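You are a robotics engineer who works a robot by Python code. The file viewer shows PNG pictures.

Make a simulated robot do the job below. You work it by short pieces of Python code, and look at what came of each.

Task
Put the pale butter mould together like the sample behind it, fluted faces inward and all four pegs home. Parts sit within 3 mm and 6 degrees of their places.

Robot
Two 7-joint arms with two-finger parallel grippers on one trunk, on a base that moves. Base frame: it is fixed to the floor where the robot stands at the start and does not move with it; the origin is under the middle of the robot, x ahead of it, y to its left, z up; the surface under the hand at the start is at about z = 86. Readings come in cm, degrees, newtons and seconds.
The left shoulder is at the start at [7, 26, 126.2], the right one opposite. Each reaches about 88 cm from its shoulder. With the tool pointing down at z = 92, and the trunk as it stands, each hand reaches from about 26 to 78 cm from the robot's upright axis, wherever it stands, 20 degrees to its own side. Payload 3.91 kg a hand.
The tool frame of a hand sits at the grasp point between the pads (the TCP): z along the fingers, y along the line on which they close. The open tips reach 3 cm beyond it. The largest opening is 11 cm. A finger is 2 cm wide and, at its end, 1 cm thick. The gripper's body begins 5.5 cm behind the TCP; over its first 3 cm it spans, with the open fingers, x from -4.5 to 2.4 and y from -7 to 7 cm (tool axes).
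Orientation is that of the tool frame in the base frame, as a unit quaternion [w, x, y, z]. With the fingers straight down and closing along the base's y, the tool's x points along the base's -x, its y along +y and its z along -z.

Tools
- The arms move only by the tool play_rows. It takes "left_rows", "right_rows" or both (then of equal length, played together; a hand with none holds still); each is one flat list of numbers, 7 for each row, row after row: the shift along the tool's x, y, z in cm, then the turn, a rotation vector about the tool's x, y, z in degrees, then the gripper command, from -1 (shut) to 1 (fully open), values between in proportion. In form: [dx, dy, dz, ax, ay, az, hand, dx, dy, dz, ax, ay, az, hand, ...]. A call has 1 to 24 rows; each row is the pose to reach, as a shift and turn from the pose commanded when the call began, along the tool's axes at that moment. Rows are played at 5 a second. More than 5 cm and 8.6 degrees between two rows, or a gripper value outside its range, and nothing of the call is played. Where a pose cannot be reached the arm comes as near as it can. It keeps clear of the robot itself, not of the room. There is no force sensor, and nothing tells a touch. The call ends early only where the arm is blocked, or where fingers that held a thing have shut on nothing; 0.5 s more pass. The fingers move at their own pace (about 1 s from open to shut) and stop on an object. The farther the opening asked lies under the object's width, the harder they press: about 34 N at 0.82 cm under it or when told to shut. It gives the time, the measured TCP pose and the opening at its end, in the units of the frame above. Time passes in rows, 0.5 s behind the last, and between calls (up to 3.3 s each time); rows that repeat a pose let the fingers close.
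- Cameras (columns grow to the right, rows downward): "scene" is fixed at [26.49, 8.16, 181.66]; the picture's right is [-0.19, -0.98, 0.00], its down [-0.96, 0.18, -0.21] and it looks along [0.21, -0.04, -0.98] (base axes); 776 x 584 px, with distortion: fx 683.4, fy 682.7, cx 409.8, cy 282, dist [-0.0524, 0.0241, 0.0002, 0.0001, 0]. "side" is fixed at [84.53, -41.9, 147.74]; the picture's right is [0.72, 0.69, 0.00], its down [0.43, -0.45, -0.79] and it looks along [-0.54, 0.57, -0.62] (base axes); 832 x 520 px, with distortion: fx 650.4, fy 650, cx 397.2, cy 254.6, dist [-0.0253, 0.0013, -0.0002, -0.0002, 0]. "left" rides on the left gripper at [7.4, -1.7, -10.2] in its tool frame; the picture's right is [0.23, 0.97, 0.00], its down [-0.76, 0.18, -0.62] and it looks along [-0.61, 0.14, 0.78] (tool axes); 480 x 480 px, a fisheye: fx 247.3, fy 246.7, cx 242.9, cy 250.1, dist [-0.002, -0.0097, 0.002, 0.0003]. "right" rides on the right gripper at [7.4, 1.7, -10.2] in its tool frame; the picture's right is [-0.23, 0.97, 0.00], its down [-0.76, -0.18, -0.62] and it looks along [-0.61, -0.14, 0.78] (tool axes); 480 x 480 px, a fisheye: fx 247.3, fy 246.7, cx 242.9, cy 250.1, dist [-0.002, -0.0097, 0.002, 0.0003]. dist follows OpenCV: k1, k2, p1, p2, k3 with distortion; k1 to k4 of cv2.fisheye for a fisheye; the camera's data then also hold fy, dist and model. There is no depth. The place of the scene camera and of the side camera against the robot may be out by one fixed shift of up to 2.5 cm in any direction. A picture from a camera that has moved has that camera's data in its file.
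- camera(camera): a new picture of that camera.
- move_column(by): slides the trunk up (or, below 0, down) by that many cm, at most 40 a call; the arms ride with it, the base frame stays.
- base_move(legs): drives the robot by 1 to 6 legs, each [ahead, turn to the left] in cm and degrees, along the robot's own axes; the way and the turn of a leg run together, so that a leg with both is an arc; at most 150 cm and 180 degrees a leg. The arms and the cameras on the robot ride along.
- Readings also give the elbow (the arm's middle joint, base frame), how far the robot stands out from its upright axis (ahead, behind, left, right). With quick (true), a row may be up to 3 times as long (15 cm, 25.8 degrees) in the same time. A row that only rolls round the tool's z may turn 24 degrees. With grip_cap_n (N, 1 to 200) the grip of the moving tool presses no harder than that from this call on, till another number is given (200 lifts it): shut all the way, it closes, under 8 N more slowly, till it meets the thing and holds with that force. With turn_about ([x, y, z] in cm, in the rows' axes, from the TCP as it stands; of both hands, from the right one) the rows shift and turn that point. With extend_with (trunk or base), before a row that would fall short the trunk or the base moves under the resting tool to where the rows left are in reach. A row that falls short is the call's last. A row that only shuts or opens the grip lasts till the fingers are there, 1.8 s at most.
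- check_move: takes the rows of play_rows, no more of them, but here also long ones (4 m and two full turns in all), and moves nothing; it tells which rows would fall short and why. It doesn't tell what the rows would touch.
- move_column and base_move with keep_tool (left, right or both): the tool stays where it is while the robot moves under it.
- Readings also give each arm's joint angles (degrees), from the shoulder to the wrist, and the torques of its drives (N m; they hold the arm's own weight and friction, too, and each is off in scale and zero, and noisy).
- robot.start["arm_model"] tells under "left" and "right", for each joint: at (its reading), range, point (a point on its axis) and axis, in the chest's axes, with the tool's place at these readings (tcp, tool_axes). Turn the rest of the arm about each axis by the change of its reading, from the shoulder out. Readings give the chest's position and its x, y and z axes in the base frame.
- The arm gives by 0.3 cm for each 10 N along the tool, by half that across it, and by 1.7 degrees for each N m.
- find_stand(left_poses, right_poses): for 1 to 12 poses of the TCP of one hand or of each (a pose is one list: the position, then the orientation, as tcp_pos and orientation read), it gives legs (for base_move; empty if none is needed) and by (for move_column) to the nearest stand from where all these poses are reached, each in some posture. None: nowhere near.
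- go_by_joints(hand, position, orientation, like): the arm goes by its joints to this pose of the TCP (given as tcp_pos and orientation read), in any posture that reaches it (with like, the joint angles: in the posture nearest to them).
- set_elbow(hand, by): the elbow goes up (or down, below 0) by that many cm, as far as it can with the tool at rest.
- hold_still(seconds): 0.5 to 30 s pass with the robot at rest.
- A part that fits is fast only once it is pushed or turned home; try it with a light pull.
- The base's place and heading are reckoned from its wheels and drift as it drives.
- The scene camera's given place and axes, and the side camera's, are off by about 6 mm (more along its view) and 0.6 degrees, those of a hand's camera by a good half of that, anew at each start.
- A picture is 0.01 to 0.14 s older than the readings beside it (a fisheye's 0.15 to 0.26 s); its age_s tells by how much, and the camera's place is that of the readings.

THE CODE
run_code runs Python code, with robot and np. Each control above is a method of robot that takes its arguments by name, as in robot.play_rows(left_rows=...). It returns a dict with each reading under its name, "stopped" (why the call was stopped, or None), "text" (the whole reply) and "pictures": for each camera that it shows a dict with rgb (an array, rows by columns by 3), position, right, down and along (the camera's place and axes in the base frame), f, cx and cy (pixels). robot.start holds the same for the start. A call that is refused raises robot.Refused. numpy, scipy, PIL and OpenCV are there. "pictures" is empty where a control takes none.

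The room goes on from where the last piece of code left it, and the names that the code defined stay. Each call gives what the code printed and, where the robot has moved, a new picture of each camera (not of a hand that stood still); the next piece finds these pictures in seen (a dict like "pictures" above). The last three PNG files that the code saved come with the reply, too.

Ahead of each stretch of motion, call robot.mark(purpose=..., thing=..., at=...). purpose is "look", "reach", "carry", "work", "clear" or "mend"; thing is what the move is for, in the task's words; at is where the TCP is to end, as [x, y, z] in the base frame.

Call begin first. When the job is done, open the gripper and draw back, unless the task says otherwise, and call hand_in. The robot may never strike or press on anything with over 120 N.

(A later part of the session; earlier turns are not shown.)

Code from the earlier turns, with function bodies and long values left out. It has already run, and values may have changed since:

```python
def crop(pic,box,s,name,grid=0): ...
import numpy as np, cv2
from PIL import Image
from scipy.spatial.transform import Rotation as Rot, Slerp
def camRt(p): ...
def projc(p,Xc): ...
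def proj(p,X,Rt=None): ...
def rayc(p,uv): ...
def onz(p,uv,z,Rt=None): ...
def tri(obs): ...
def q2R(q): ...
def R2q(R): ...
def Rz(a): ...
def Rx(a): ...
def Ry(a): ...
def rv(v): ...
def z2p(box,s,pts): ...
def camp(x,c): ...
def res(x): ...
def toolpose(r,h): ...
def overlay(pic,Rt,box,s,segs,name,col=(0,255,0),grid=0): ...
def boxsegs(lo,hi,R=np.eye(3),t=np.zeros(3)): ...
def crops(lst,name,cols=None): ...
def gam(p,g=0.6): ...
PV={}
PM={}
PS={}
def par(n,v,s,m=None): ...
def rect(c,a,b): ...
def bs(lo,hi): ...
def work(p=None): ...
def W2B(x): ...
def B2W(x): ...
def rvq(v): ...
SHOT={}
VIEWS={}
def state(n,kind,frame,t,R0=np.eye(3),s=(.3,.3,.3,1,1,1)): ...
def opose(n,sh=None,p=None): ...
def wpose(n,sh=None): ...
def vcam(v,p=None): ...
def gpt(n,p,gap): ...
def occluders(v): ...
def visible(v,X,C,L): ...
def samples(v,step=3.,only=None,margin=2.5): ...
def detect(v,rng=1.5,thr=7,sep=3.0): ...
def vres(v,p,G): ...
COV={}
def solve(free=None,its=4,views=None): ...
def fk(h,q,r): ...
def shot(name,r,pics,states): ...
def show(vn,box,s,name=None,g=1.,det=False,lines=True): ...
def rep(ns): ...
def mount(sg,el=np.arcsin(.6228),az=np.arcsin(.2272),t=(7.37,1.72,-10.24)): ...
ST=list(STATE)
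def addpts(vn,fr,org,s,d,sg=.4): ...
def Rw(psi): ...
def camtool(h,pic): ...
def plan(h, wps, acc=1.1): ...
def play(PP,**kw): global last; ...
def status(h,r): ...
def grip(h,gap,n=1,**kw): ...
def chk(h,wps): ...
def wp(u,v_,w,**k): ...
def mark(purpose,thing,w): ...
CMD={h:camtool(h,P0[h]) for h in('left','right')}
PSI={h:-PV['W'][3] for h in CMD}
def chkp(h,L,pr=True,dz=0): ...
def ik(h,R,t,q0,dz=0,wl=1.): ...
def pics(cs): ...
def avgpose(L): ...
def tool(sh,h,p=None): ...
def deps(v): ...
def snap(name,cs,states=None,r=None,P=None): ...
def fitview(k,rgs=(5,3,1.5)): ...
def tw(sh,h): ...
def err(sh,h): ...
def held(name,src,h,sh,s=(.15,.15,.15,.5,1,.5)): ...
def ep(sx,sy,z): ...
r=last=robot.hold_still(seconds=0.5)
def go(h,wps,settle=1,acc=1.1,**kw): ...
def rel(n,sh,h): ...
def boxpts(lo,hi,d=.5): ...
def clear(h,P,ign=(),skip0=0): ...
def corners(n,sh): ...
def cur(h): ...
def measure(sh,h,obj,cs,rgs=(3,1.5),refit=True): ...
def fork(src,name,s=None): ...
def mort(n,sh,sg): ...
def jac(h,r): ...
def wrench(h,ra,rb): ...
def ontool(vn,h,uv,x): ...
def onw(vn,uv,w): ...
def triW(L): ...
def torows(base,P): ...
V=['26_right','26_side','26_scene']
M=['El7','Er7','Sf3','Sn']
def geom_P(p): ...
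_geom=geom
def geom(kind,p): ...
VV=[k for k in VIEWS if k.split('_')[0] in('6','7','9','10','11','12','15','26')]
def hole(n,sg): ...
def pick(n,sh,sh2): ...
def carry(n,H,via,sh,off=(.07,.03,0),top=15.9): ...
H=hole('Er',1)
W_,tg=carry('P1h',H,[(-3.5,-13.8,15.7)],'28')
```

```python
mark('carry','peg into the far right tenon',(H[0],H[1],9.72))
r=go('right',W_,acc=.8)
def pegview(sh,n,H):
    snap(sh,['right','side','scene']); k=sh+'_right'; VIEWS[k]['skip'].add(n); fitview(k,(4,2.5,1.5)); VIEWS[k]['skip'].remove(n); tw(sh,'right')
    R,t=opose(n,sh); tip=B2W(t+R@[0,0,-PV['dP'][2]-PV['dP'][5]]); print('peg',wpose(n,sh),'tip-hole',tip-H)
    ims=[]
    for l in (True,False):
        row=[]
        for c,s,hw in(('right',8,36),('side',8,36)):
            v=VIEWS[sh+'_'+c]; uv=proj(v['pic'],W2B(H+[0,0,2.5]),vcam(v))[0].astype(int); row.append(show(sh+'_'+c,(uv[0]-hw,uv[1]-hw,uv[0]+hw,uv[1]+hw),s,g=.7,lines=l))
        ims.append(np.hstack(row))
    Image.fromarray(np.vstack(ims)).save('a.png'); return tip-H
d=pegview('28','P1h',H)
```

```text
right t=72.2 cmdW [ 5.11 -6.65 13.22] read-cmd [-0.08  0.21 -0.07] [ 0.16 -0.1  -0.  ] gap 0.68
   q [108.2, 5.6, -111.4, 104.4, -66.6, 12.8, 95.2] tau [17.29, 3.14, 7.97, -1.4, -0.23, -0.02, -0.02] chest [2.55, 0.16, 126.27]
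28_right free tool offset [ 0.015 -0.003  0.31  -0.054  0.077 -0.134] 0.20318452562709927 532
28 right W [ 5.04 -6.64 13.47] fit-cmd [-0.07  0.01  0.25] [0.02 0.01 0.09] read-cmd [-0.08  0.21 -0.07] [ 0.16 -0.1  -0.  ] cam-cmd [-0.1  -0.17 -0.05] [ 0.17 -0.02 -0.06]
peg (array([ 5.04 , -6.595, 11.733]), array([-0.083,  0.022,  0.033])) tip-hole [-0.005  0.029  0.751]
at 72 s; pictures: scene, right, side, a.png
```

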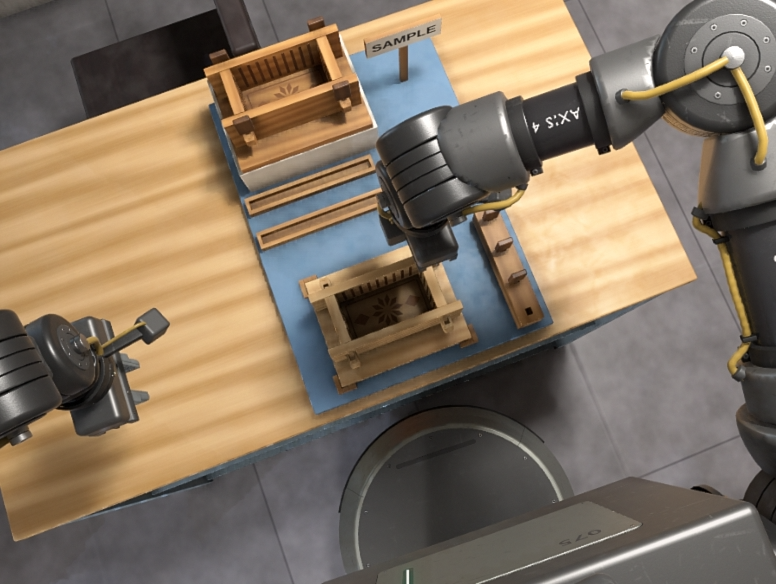

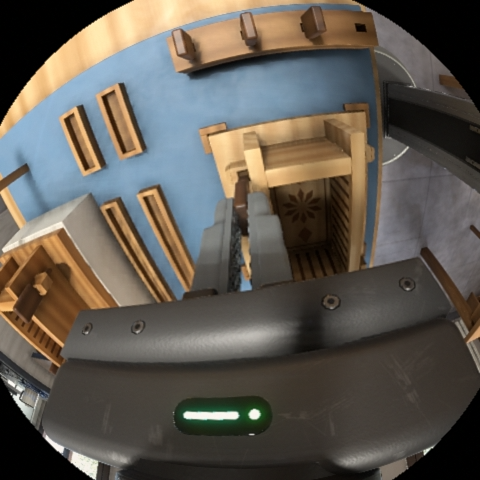

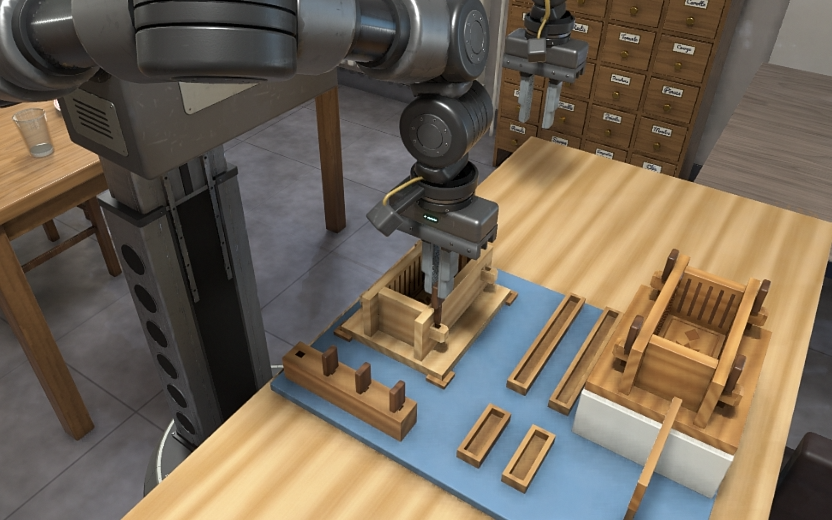

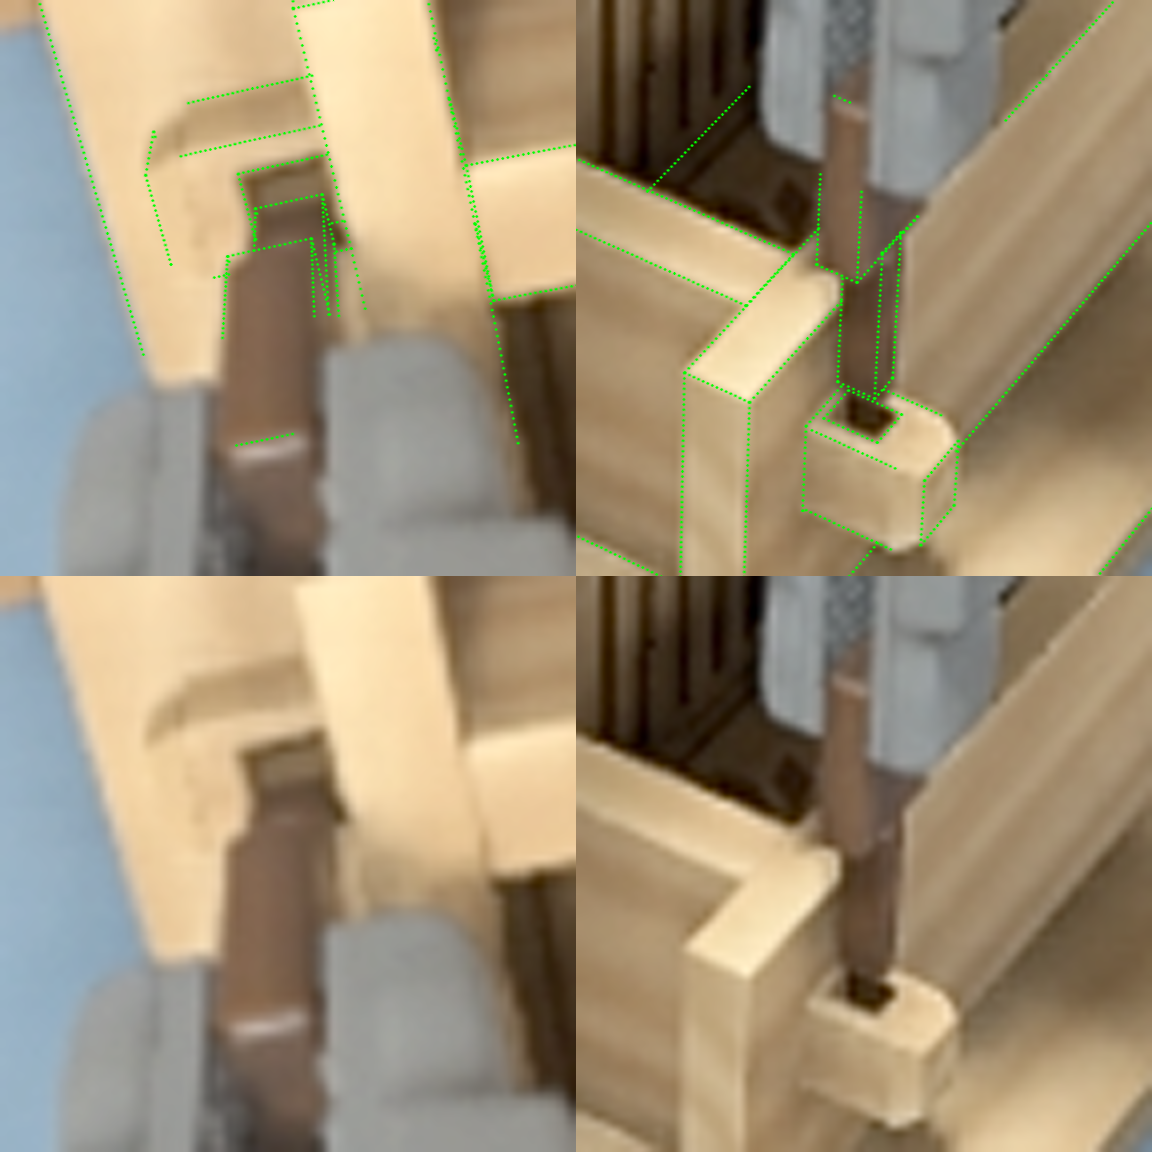

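```python
c,tl=cur('right'); r0=last
r=go('right',[wp(*(c+[0,-.02,-1.15]),v=.45)]); wrench('right',r0,r)
d=pegview('29','P1h',H)
```

```text
right t=73.1 cmdW [ 5.11 -6.67 12.07] read-cmd [-0.02  0.14 -0.06] [0.1  0.15 0.16] gap 0.68
   q [106.9, 5.4, -112.0, 104.0, -66.2, 11.6, 94.9] tau [17.11, 2.95, 7.79, -1.43, -0.19, -0.03, -0.04] chest [2.55, 0.14, 126.27]
dtau [-0.18 -0.19 -0.18 -0.03  0.04 -0.01 -0.02] F on tool [-0.2  -0.22  0.71  0.02 -0.02 -0.02] res [-0.08  0.09  0.06  0.03 -0.   -0.01  0.  ]
29_right free tool offset [-0.059 -0.018  0.235  0.065  0.025  0.015] 0.21818755042650173 528
29 right W [ 5.01 -6.6  12.29] fit-cmd [-0.11  0.07  0.22] [0.06 0.04 0.11] read-cmd [-0.02  0.14 -0.06] [0.1  0.15 0.16] cam-cmd [-0.07  0.02  0.03] [0.21 0.03 0.11]
peg (array([ 5.006, -6.553, 10.555]), array([-0.04 ,  0.054,  0.048])) tip-hole [-0.043  0.076 -0.428]
at 73 s; pictures: scene, right, side, a.png
```

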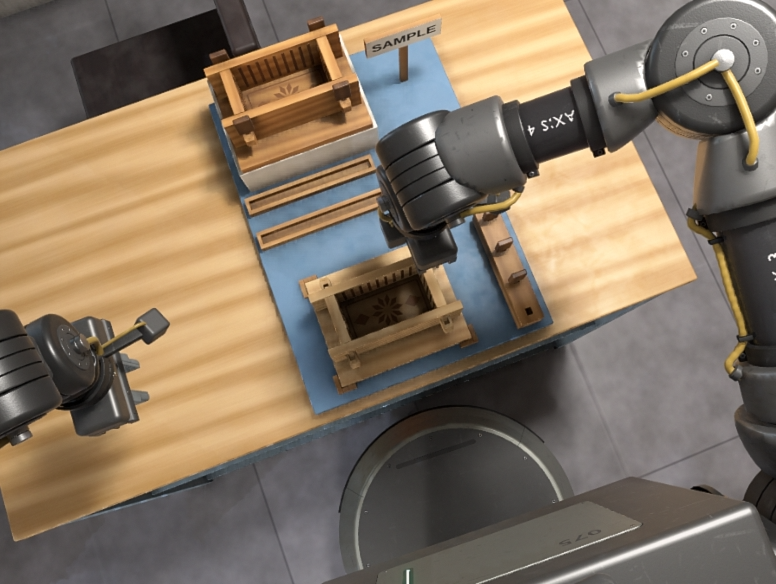

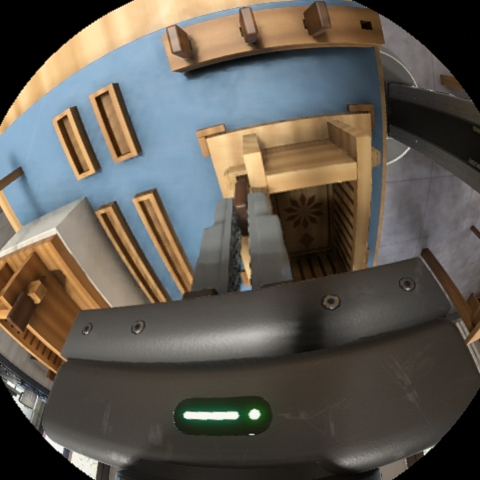

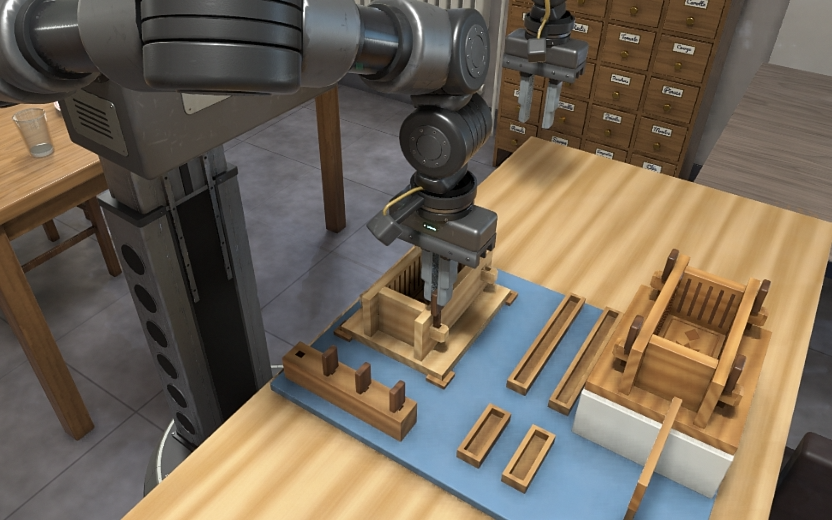

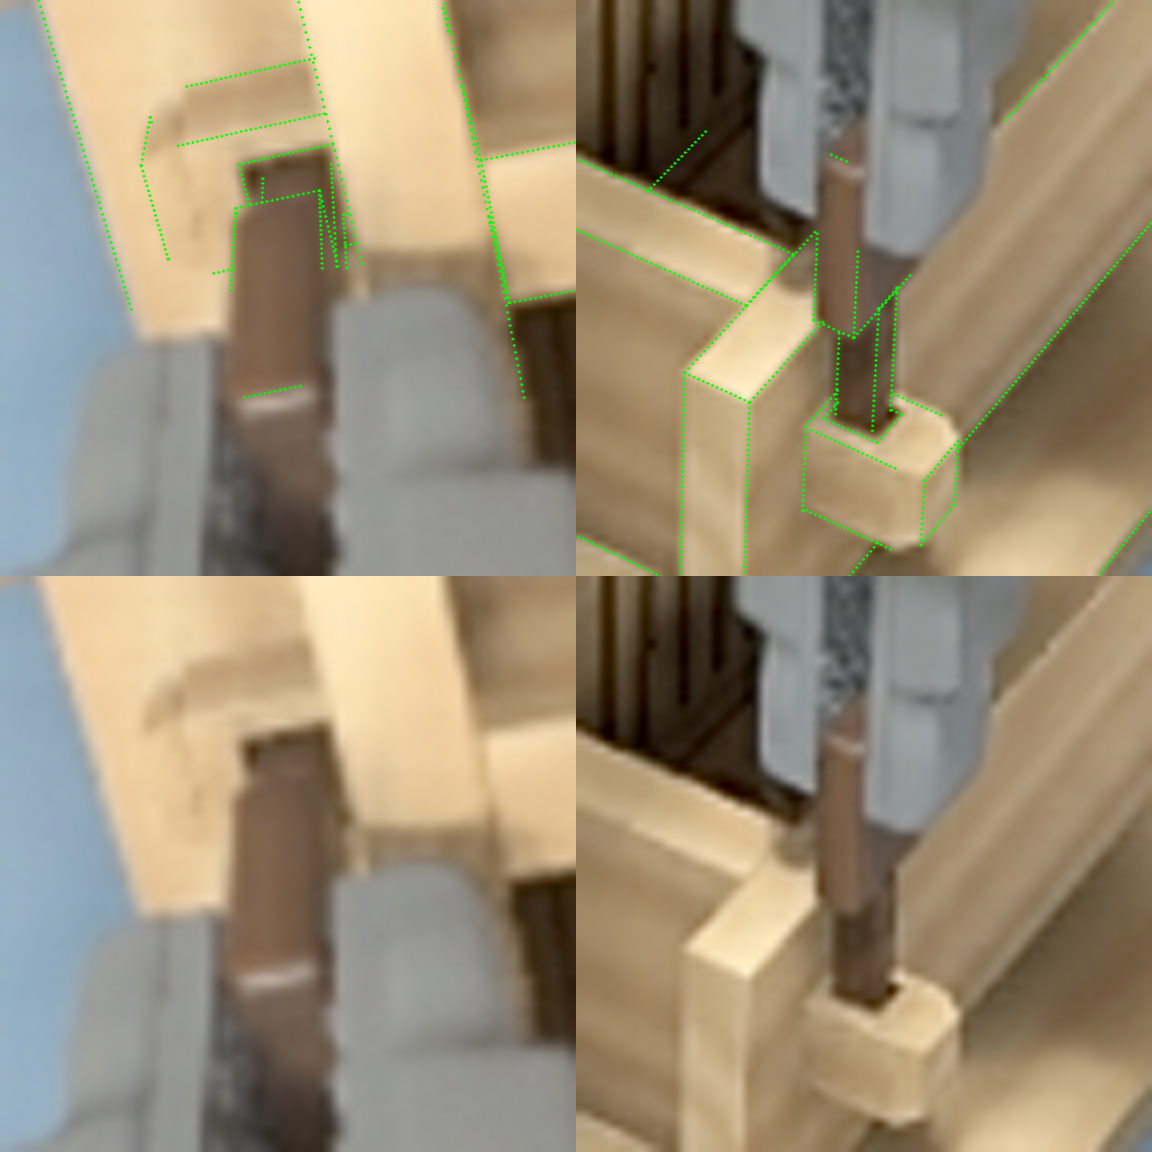

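```python
c,tl=cur('right')
mark('work','press the far right peg home',(H[0],H[1],9.72))
r=go('right',[wp(*(c+[.02,-.03,-2.6]),v=.7)],acc=.4); wrench('right',r0,r)
d=pegview('30','P1h',H)
```

```text
right t=74.6 cmdW [ 5.13 -6.7   9.47] read-cmd [0.02 0.2  0.11] [ 0.24 -0.19  0.16] gap 0.68
   q [104.9, 4.9, -114.5, 103.4, -64.0, 9.0, 94.6] tau [14.57, 1.4, 6.56, -0.05, -0.29, 0.46, 0.0] chest [2.4, 0.24, 126.31]
dtau [-2.72 -1.74 -1.41  1.35 -0.06  0.48  0.02] F on tool [ 3.14 -0.55  5.45  0.24  0.12  0.02] res [-0.21  0.63  0.13 -0.    0.01  0.01 -0.  ]
30_right free tool offset [-0.077 -0.031  0.069 -0.043  0.177 -0.018] 0.19584263718284792 480
30 right W [ 5.05 -6.68  9.68] fit-cmd [-0.08  0.02  0.22] [ 0.02 -0.14  0.09] read-cmd [0.02 0.2  0.11] [ 0.24 -0.19  0.16] cam-cmd [-0.02 -0.11  0.18] [ 0.3 -0.2 -0. ]
peg (array([ 5.052, -6.63 ,  7.948]), array([-0.084, -0.123,  0.026])) tip-hole [ 0.023 -0.007 -3.035]
at 75 s; pictures: scene, right, side, a.png
```

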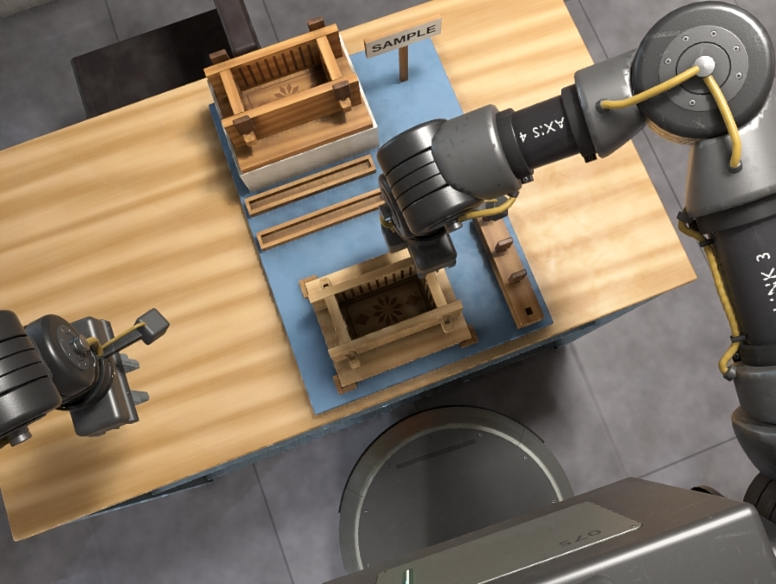

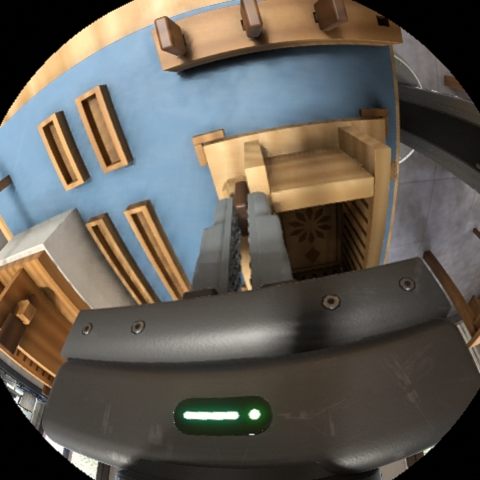

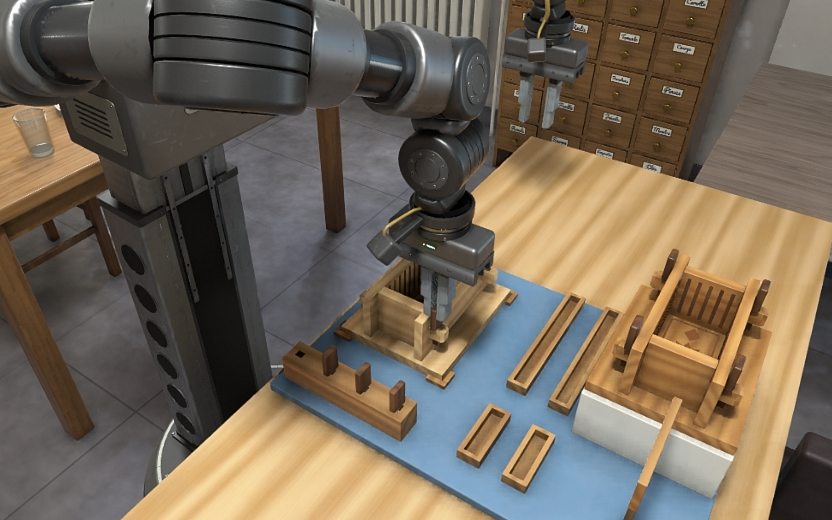

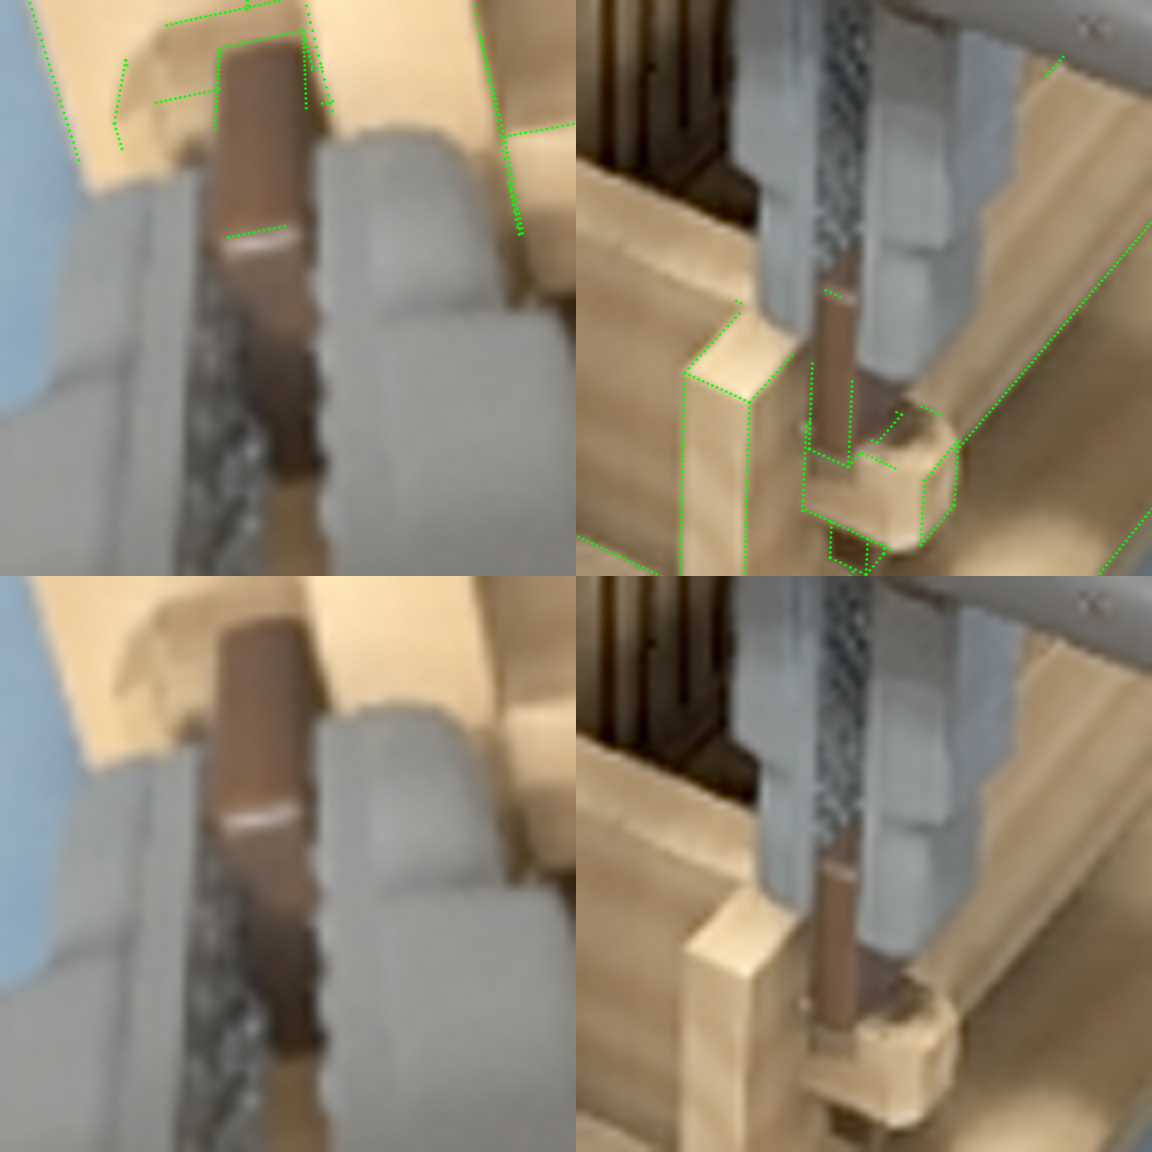

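```python
def release(n,name,H,nxt,sh,via=(),up=.16):
    c,tl=cur('right'); R,t=CMD['right']
    mark('clear','seated peg',(c[0],c[1],12.6))
    play({'right':[(R,t+[0,0,up],2.4,PSI['right'])]*2})
    state(name,'P','W',H+[0,0,3.39],s=(.15,.15,.2,1,2,4)); ST[ST.index(n)]=name
    if nxt is None: return
    e=PV[nxt][:3]+[.07,.04,0]
    W_=[wp(c[0],c[1],11.2,v=1.5),wp(c[0],c[1],12.8,v=2.5,r=1.5)]+[wp(*p,v=3.5,r=2) for p in via]+[wp(e[0],e[1],11.8,tilt=(-.08,0,-.08),v=3.5,r=1.8),wp(e[0],e[1],9.2,v=1.)]
    b=clear('right',plan('right',W_),skip0=5); assert min(v[0] for v in b.values())>.4
    mark('reach','next peg',(e[0],e[1],7.4))
    go('right',W_)
    M=[]
    for q in('El','Er','Sf','Sn'):
        o=[x for x in ST if x.startswith(q)][0]; fork(o,q+'_'+sh,(.1,.1,.1,.3,.3,.5)); M.append(q+'_'+sh)
    M+=[x for x in ST if x.startswith('Q')]
    snap(sh,['right','side','scene']); V=[sh+'_'+c for c in('right','side','scene')]; fitview(V[0],(4,2.5,1.5))
    for rg in (2,1.3):
        for k in V: detect(VIEWS[k],{m:rg for m in M})
        solve(M+['t_%s_right'%sh],3,V)
    for m in M: print(m,wpose(m))
    tw(sh,'right'); rel(nxt,sh,'right')
    show(sh+'_side',(330,200,520,380),6,'b.png')
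release('P1h','Qfr',H,'P4','31')
show('31_right',(170,130,320,270),8,'a.png',g=.7);
```

```text
right t=75.2 cmdW [ 5.13 -6.7   9.63] read-cmd [-0.1   0.07 -0.06] [-0.16 -0.07 -0.  ] gap 2.38
   q [105.0, 4.6, -114.5, 103.3, -64.4, 9.3, 94.7] tau [16.64, 1.97, 7.83, -1.15, -0.15, 0.09, 0.04] chest [2.43, 0.22, 126.29]
9 rows; clearances [(('fing', 'Qfr'), (0.85, 2.0)), (('fing', 'P4'), (0.97, 9.0)), (('fing', 'Sf3'), (1.77, 2.0)), (('fing', 'Er7'), (1.8, 2.0))]
right t=77.3 cmdW [  6.92 -18.02   9.2 ] read-cmd [ 0.01  0.08 -0.05] [ 0.07 -0.16  0.1 ] gap 2.37
   q [105.7, 19.8, -118.8, 107.2, -63.7, 7.4, 82.4] tau [17.55, 0.21, 7.5, -1.41, -0.3, -0.04, 0.03] chest [2.41, 0.19, 126.31]
31_right free tool offset [-0.003 -0.074  0.304  0.006 -0.04  -0.034] 0.17008519625966292 206
El_31 (array([0.017, 6.707, 6.547]), array([ 0.237, -0.133, 90.2  ]))
Er_31 (array([-0.094, -6.633,  6.55 ]), array([  0.126,   0.056, -89.813]))
Sf_31 (array([3.898, 0.093, 6.58 ]), array([ 0.014, -0.077,  0.112]))
Sn_31 (array([-3.922,  0.005,  6.582]), array([ -0.001,  -0.038, 179.492]))
Qfr (array([ 4.963, -6.653,  7.95 ]), array([ 0.008,  0.131, -1.945]))
31 right W [  6.93 -18.09   9.46] fit-cmd [ 0.01 -0.06  0.26] [-0.03 -0.07  0.11] read-cmd [ 0.01  0.08 -0.05] [ 0.07 -0.16  0.1 ] cam-cmd [ 0.05 -0.06 -0.01] [-0.11 -0.01  0.07]
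P4 in tool [-0.03   0.086  3.859] [-0.091 -0.119  1.163]
at 77 s; pictures: scene, right, side, b.png, a.png
```

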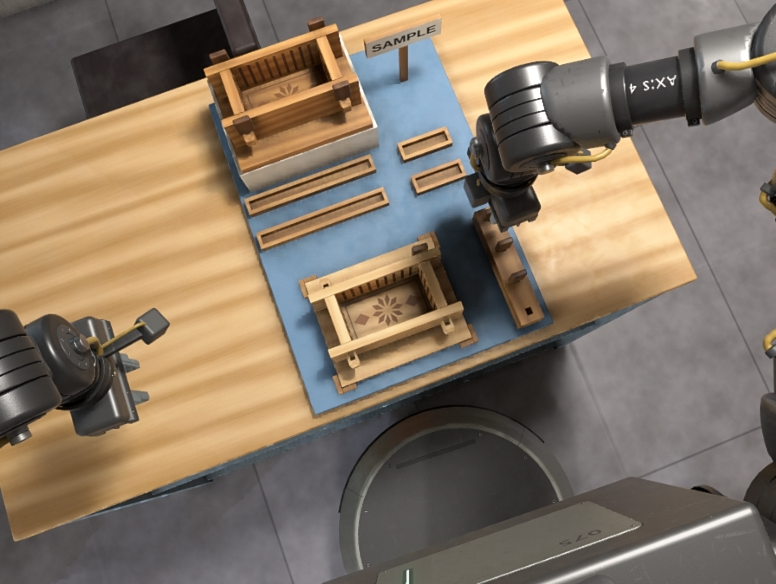

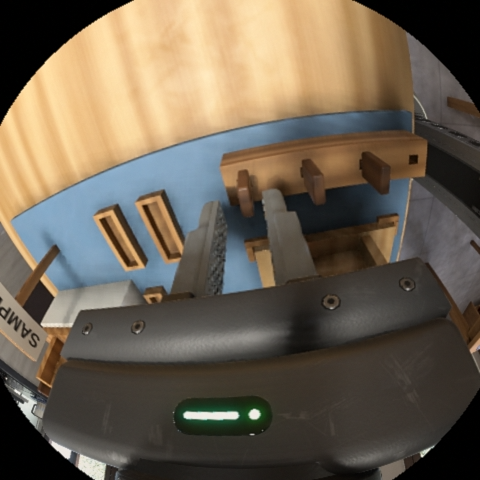

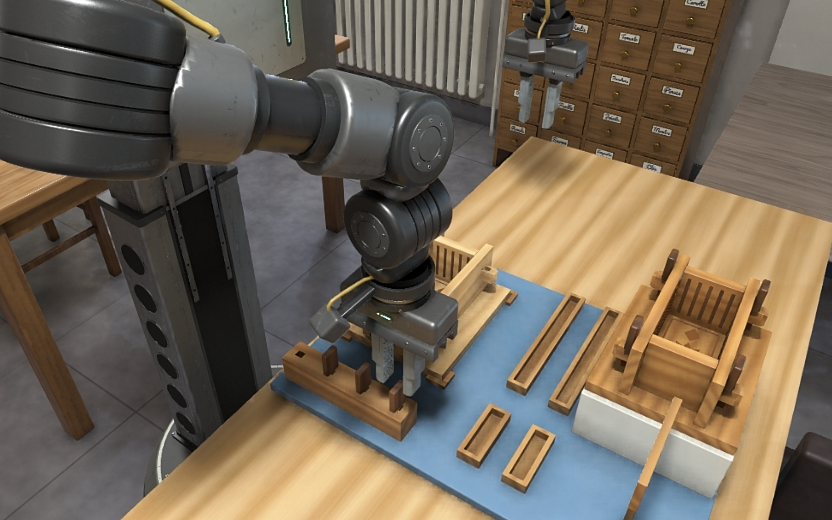

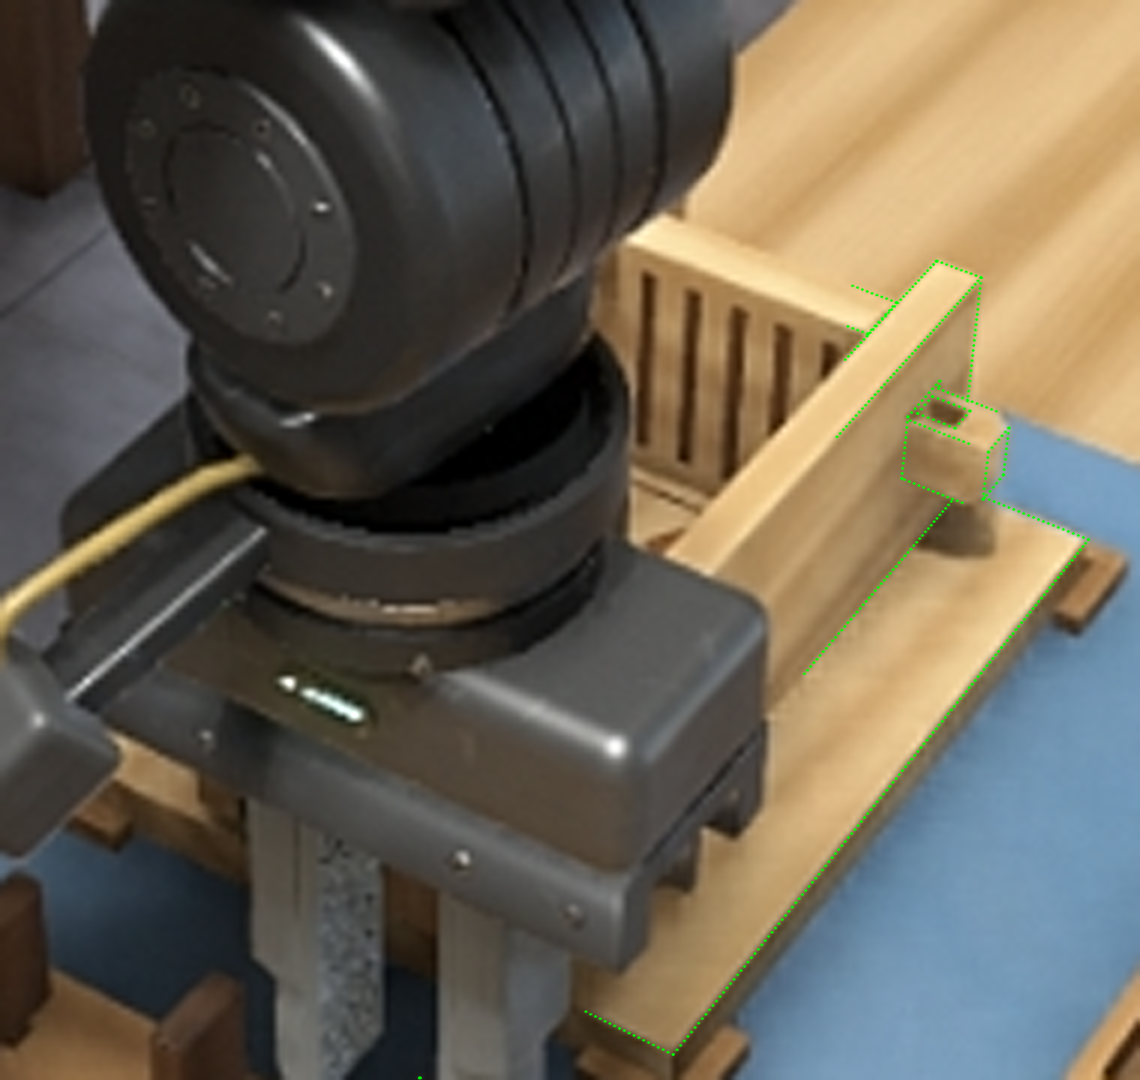

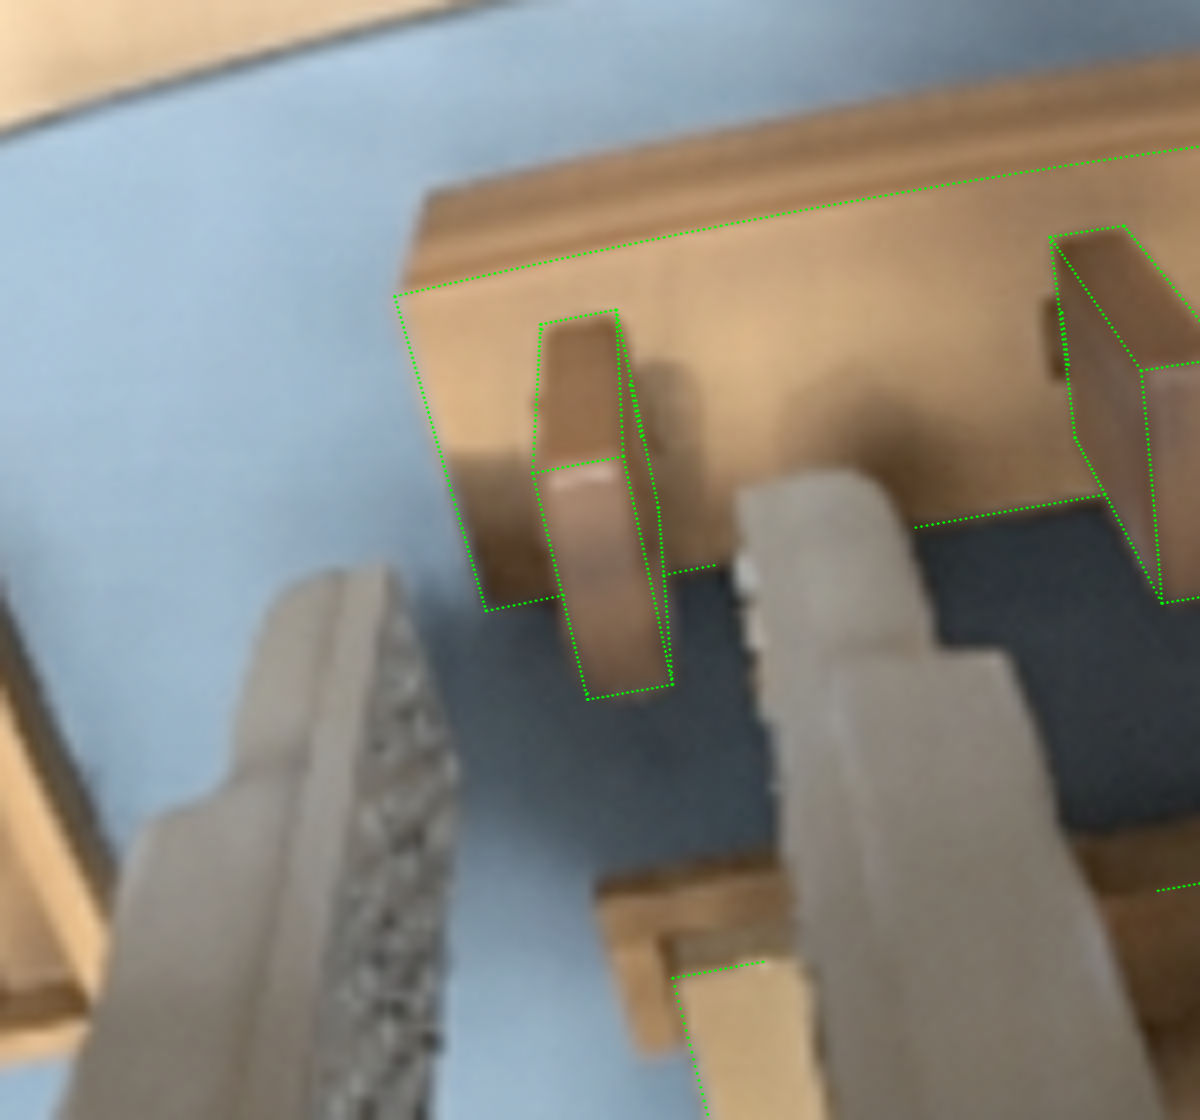

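```python
def pick(n,sh,sh2):
    R,t=tool(sh,'right'); e=PV[n][:3]; c,tl=cur('right')
    d=np.array([e[0],e[1],7.38])-B2W(t); d[2]=7.33-c[2]; dr=Rot.from_matrix(Rw(-270)@R.T).as_rotvec(degrees=True)@work()[0]; print(d,dr)
    assert abs(d[:2]).max()<.4 and abs(dr).max()<.8
    go('right',[wp(*(c+d),tilt=tl+dr,v=.8)],settle=0)
    r=grip('right',0,2); assert .55<r['right_finger_gap']<.8
    snap(sh2,['right','side']); k=sh2+'_right'; VIEWS[k]['skip'].add(n); fitview(k,(3,1.5)); tw(sh2,'right'); rel(n,sh2,'right')
    held(n+'h',n,'right',sh2,s=(.05,.02,.04,.2,.3,.5)); SHOT[sh2]['states']=list(ST); PV[n+'h']=PM[n+'h'].copy()
pick('P4','31','32')
H=hole('El',1); print(H); W_,tg=carry('P4h',H,[(7.6,-9,15.3)],'33',top=15.5,off=(.1,.04,0)); print(tg)
show('32_right',(170,130,320,270),8,'a.png',g=.7); show('31_scene',(290,220,490,400),6,'b.png');
```

```text
[-0.082  0.023 -1.87 ] [ 0.112  0.066 -0.033]
right t=78.4 cmdW [  6.83 -18.     7.33] read-cmd [-0.15  0.2   0.04] [-0.19 -0.05 -0.11] gap 2.37
   q [103.5, 19.5, -119.3, 106.6, -63.0, 5.2, 82.3] tau [17.95, 0.7, 7.54, -0.76, -0.23, -0.03, 0.06] chest [2.43, 0.17, 126.31]
right t=79.4 cmdW [  6.83 -18.     7.33] read-cmd [-0.08  0.09  0.06] [-0.21 -0.21 -0.11] gap 0.69
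   q [103.5, 19.6, -119.4, 106.7, -63.0, 5.1, 82.2] tau [17.33, 0.51, 7.41, -0.42, -0.26, 0.26, 0.0] chest [2.43, 0.16, 126.31]
32_right free tool offset [-0.019 -0.046 -0.062  0.074  0.117 -0.127] 0.1538793885253792 204
32 right W [  6.77 -17.99   7.36] fit-cmd [-0.06  0.01  0.03] [-0.37 -0.3   0.09] read-cmd [-0.08  0.09  0.06] [-0.21 -0.21 -0.11] cam-cmd [0.   0.01 0.13] [-0.16 -0.27  0.06]
P4 in tool [ 0.061 -0.068  1.761] [-0.26  -0.343  1.106]
[5.009 6.732 4.583]
17 rows; clearances [(('P4h', 'Sf_31'), (0.31, 17.0)), (('P4h', 'El_31'), (0.5, 17.0)), (('P4h', 'Qfr'), (1.4, 9.7))]
19 rows
every row is in reach
[ 5.109  6.833 13.234]
at 79 s; pictures: scene, right, side, a.png, b.png
```

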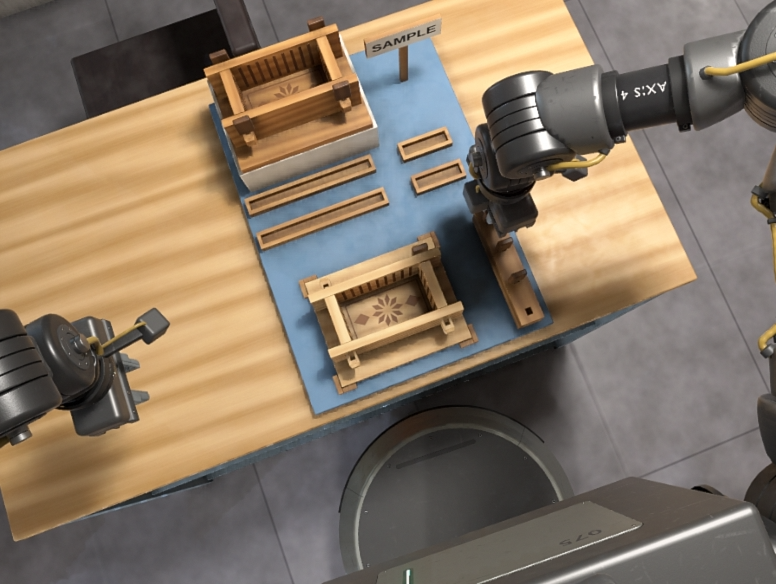

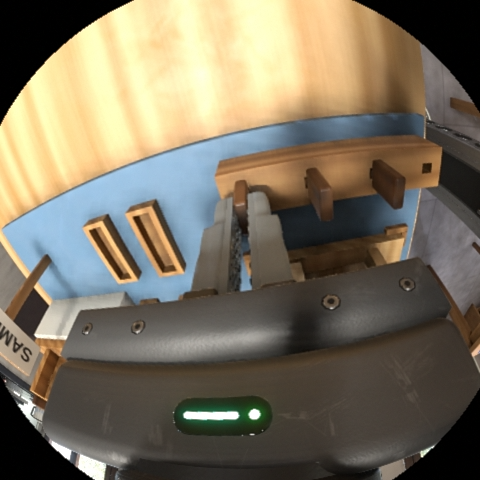

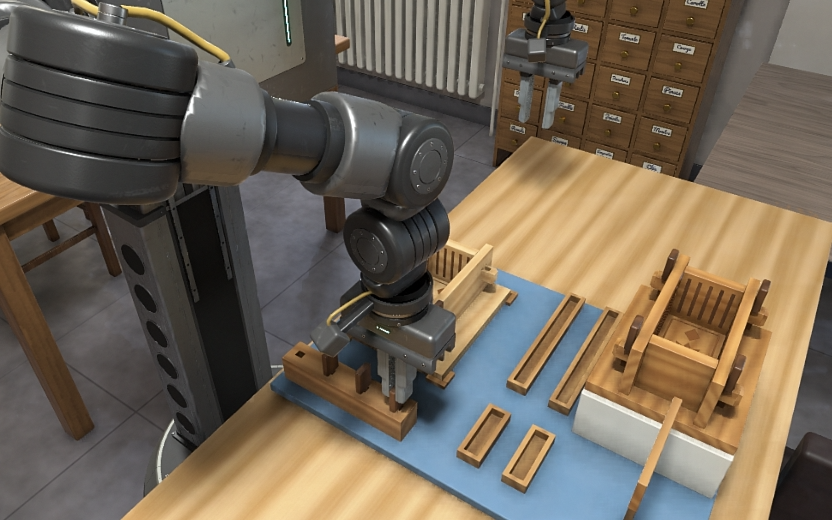

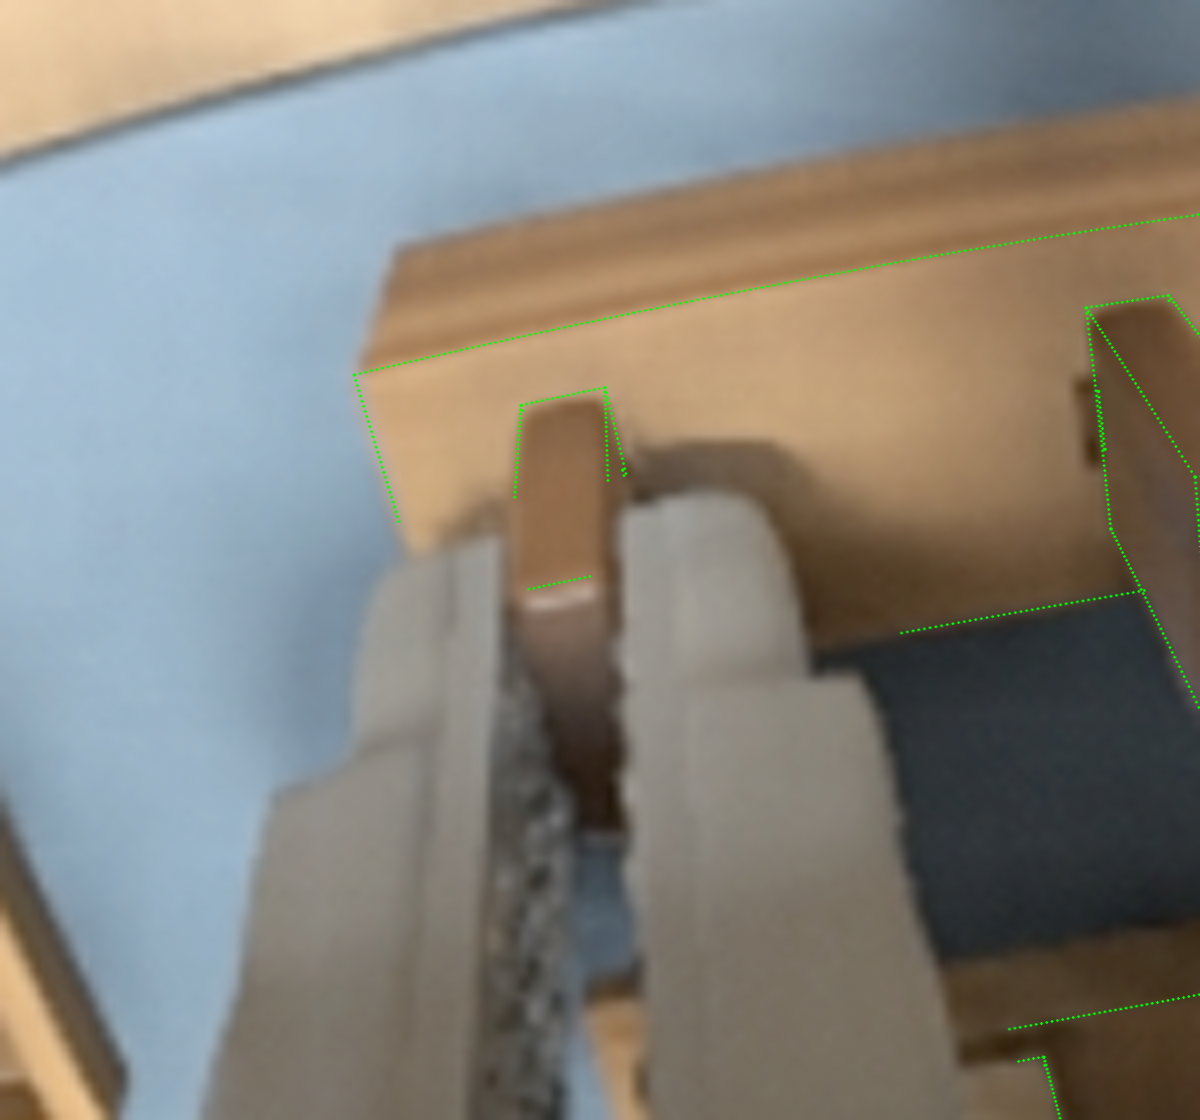

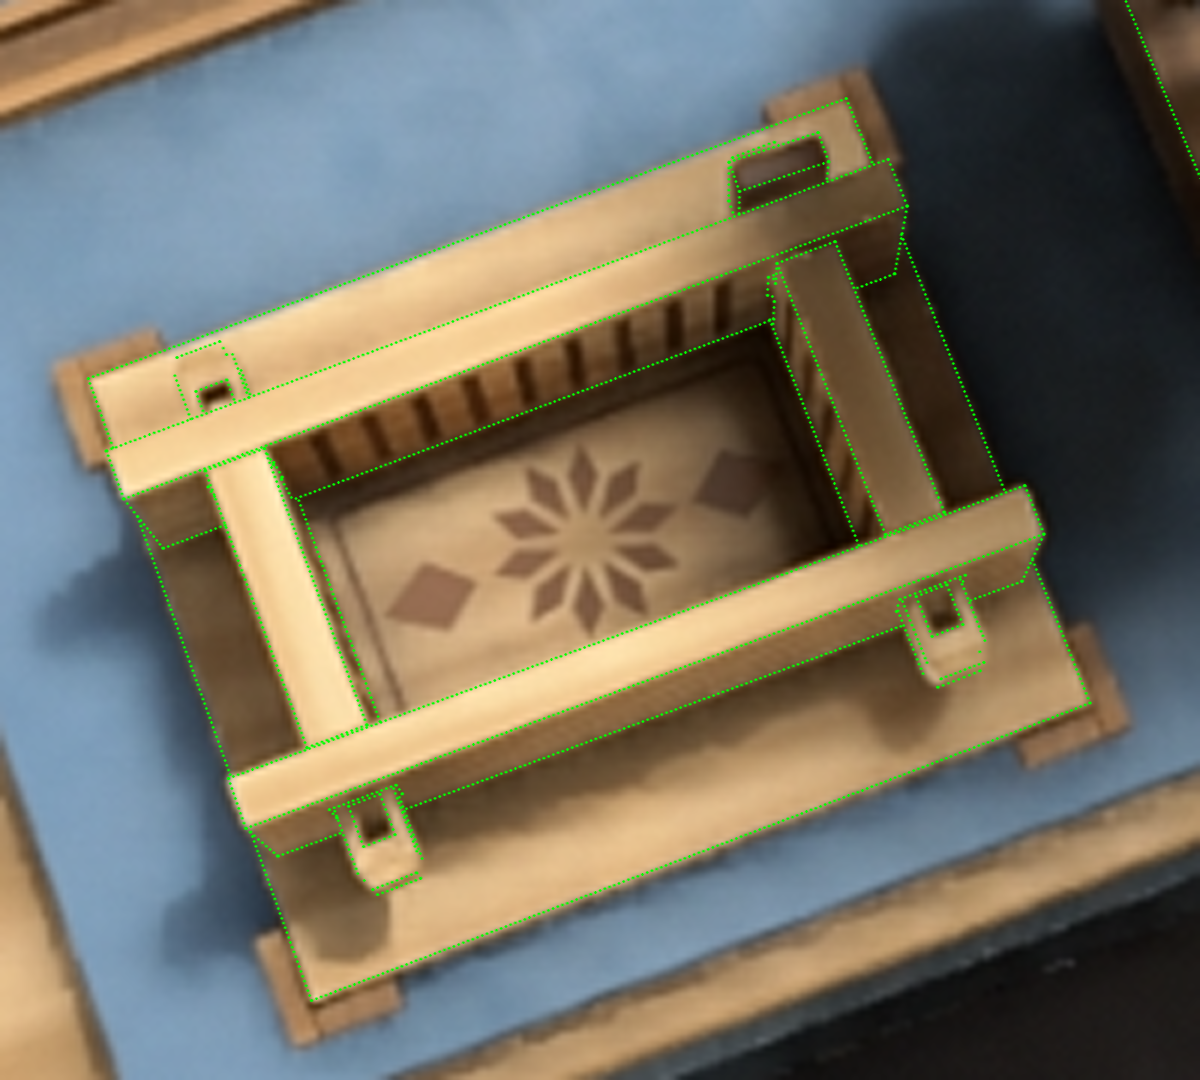

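```python
c,tl=cur('right'); W_=[wp(c[0]+.05,c[1],c[2]+.4,v=1.)]+[dict(w,p=w['p']+work()[0][:,0]*.05) for w in W_[:2]]+W_[2:]
mark('carry','peg into the far left tenon',(H[0],H[1],9.72))
r=go('right',W_,acc=.8,settle=2)
d=pegview('33','P4h',H)
```

```text
right t=83.3 cmdW [ 5.11  6.83 13.23] read-cmd [-0.02  0.37 -0.11] [0.08 0.33 0.05] gap 0.69
   q [106.9, -14.5, -109.6, 83.2, -68.0, 19.3, 95.7] tau [16.36, 5.85, 7.19, -2.6, -0.26, -0.01, 0.01] chest [2.41, 0.24, 126.18]
33_right free tool offset [-0.095 -0.086  0.123  0.145  0.115 -0.081] 0.19664518353958707 525
33 right W [ 5.02  6.95 13.23] fit-cmd [-0.09  0.12 -0.  ] [-0.1   0.17  0.12] read-cmd [-0.02  0.37 -0.11] [0.08 0.33 0.05] cam-cmd [ 0.06  0.   -0.14] [0.09 0.27 0.05]
peg (array([ 5.016,  6.887, 11.471]), array([0.276, 0.238, 0.006])) tip-hole [-0.02   0.185  0.498]
at 83 s; pictures: scene, right, side, a.png
```

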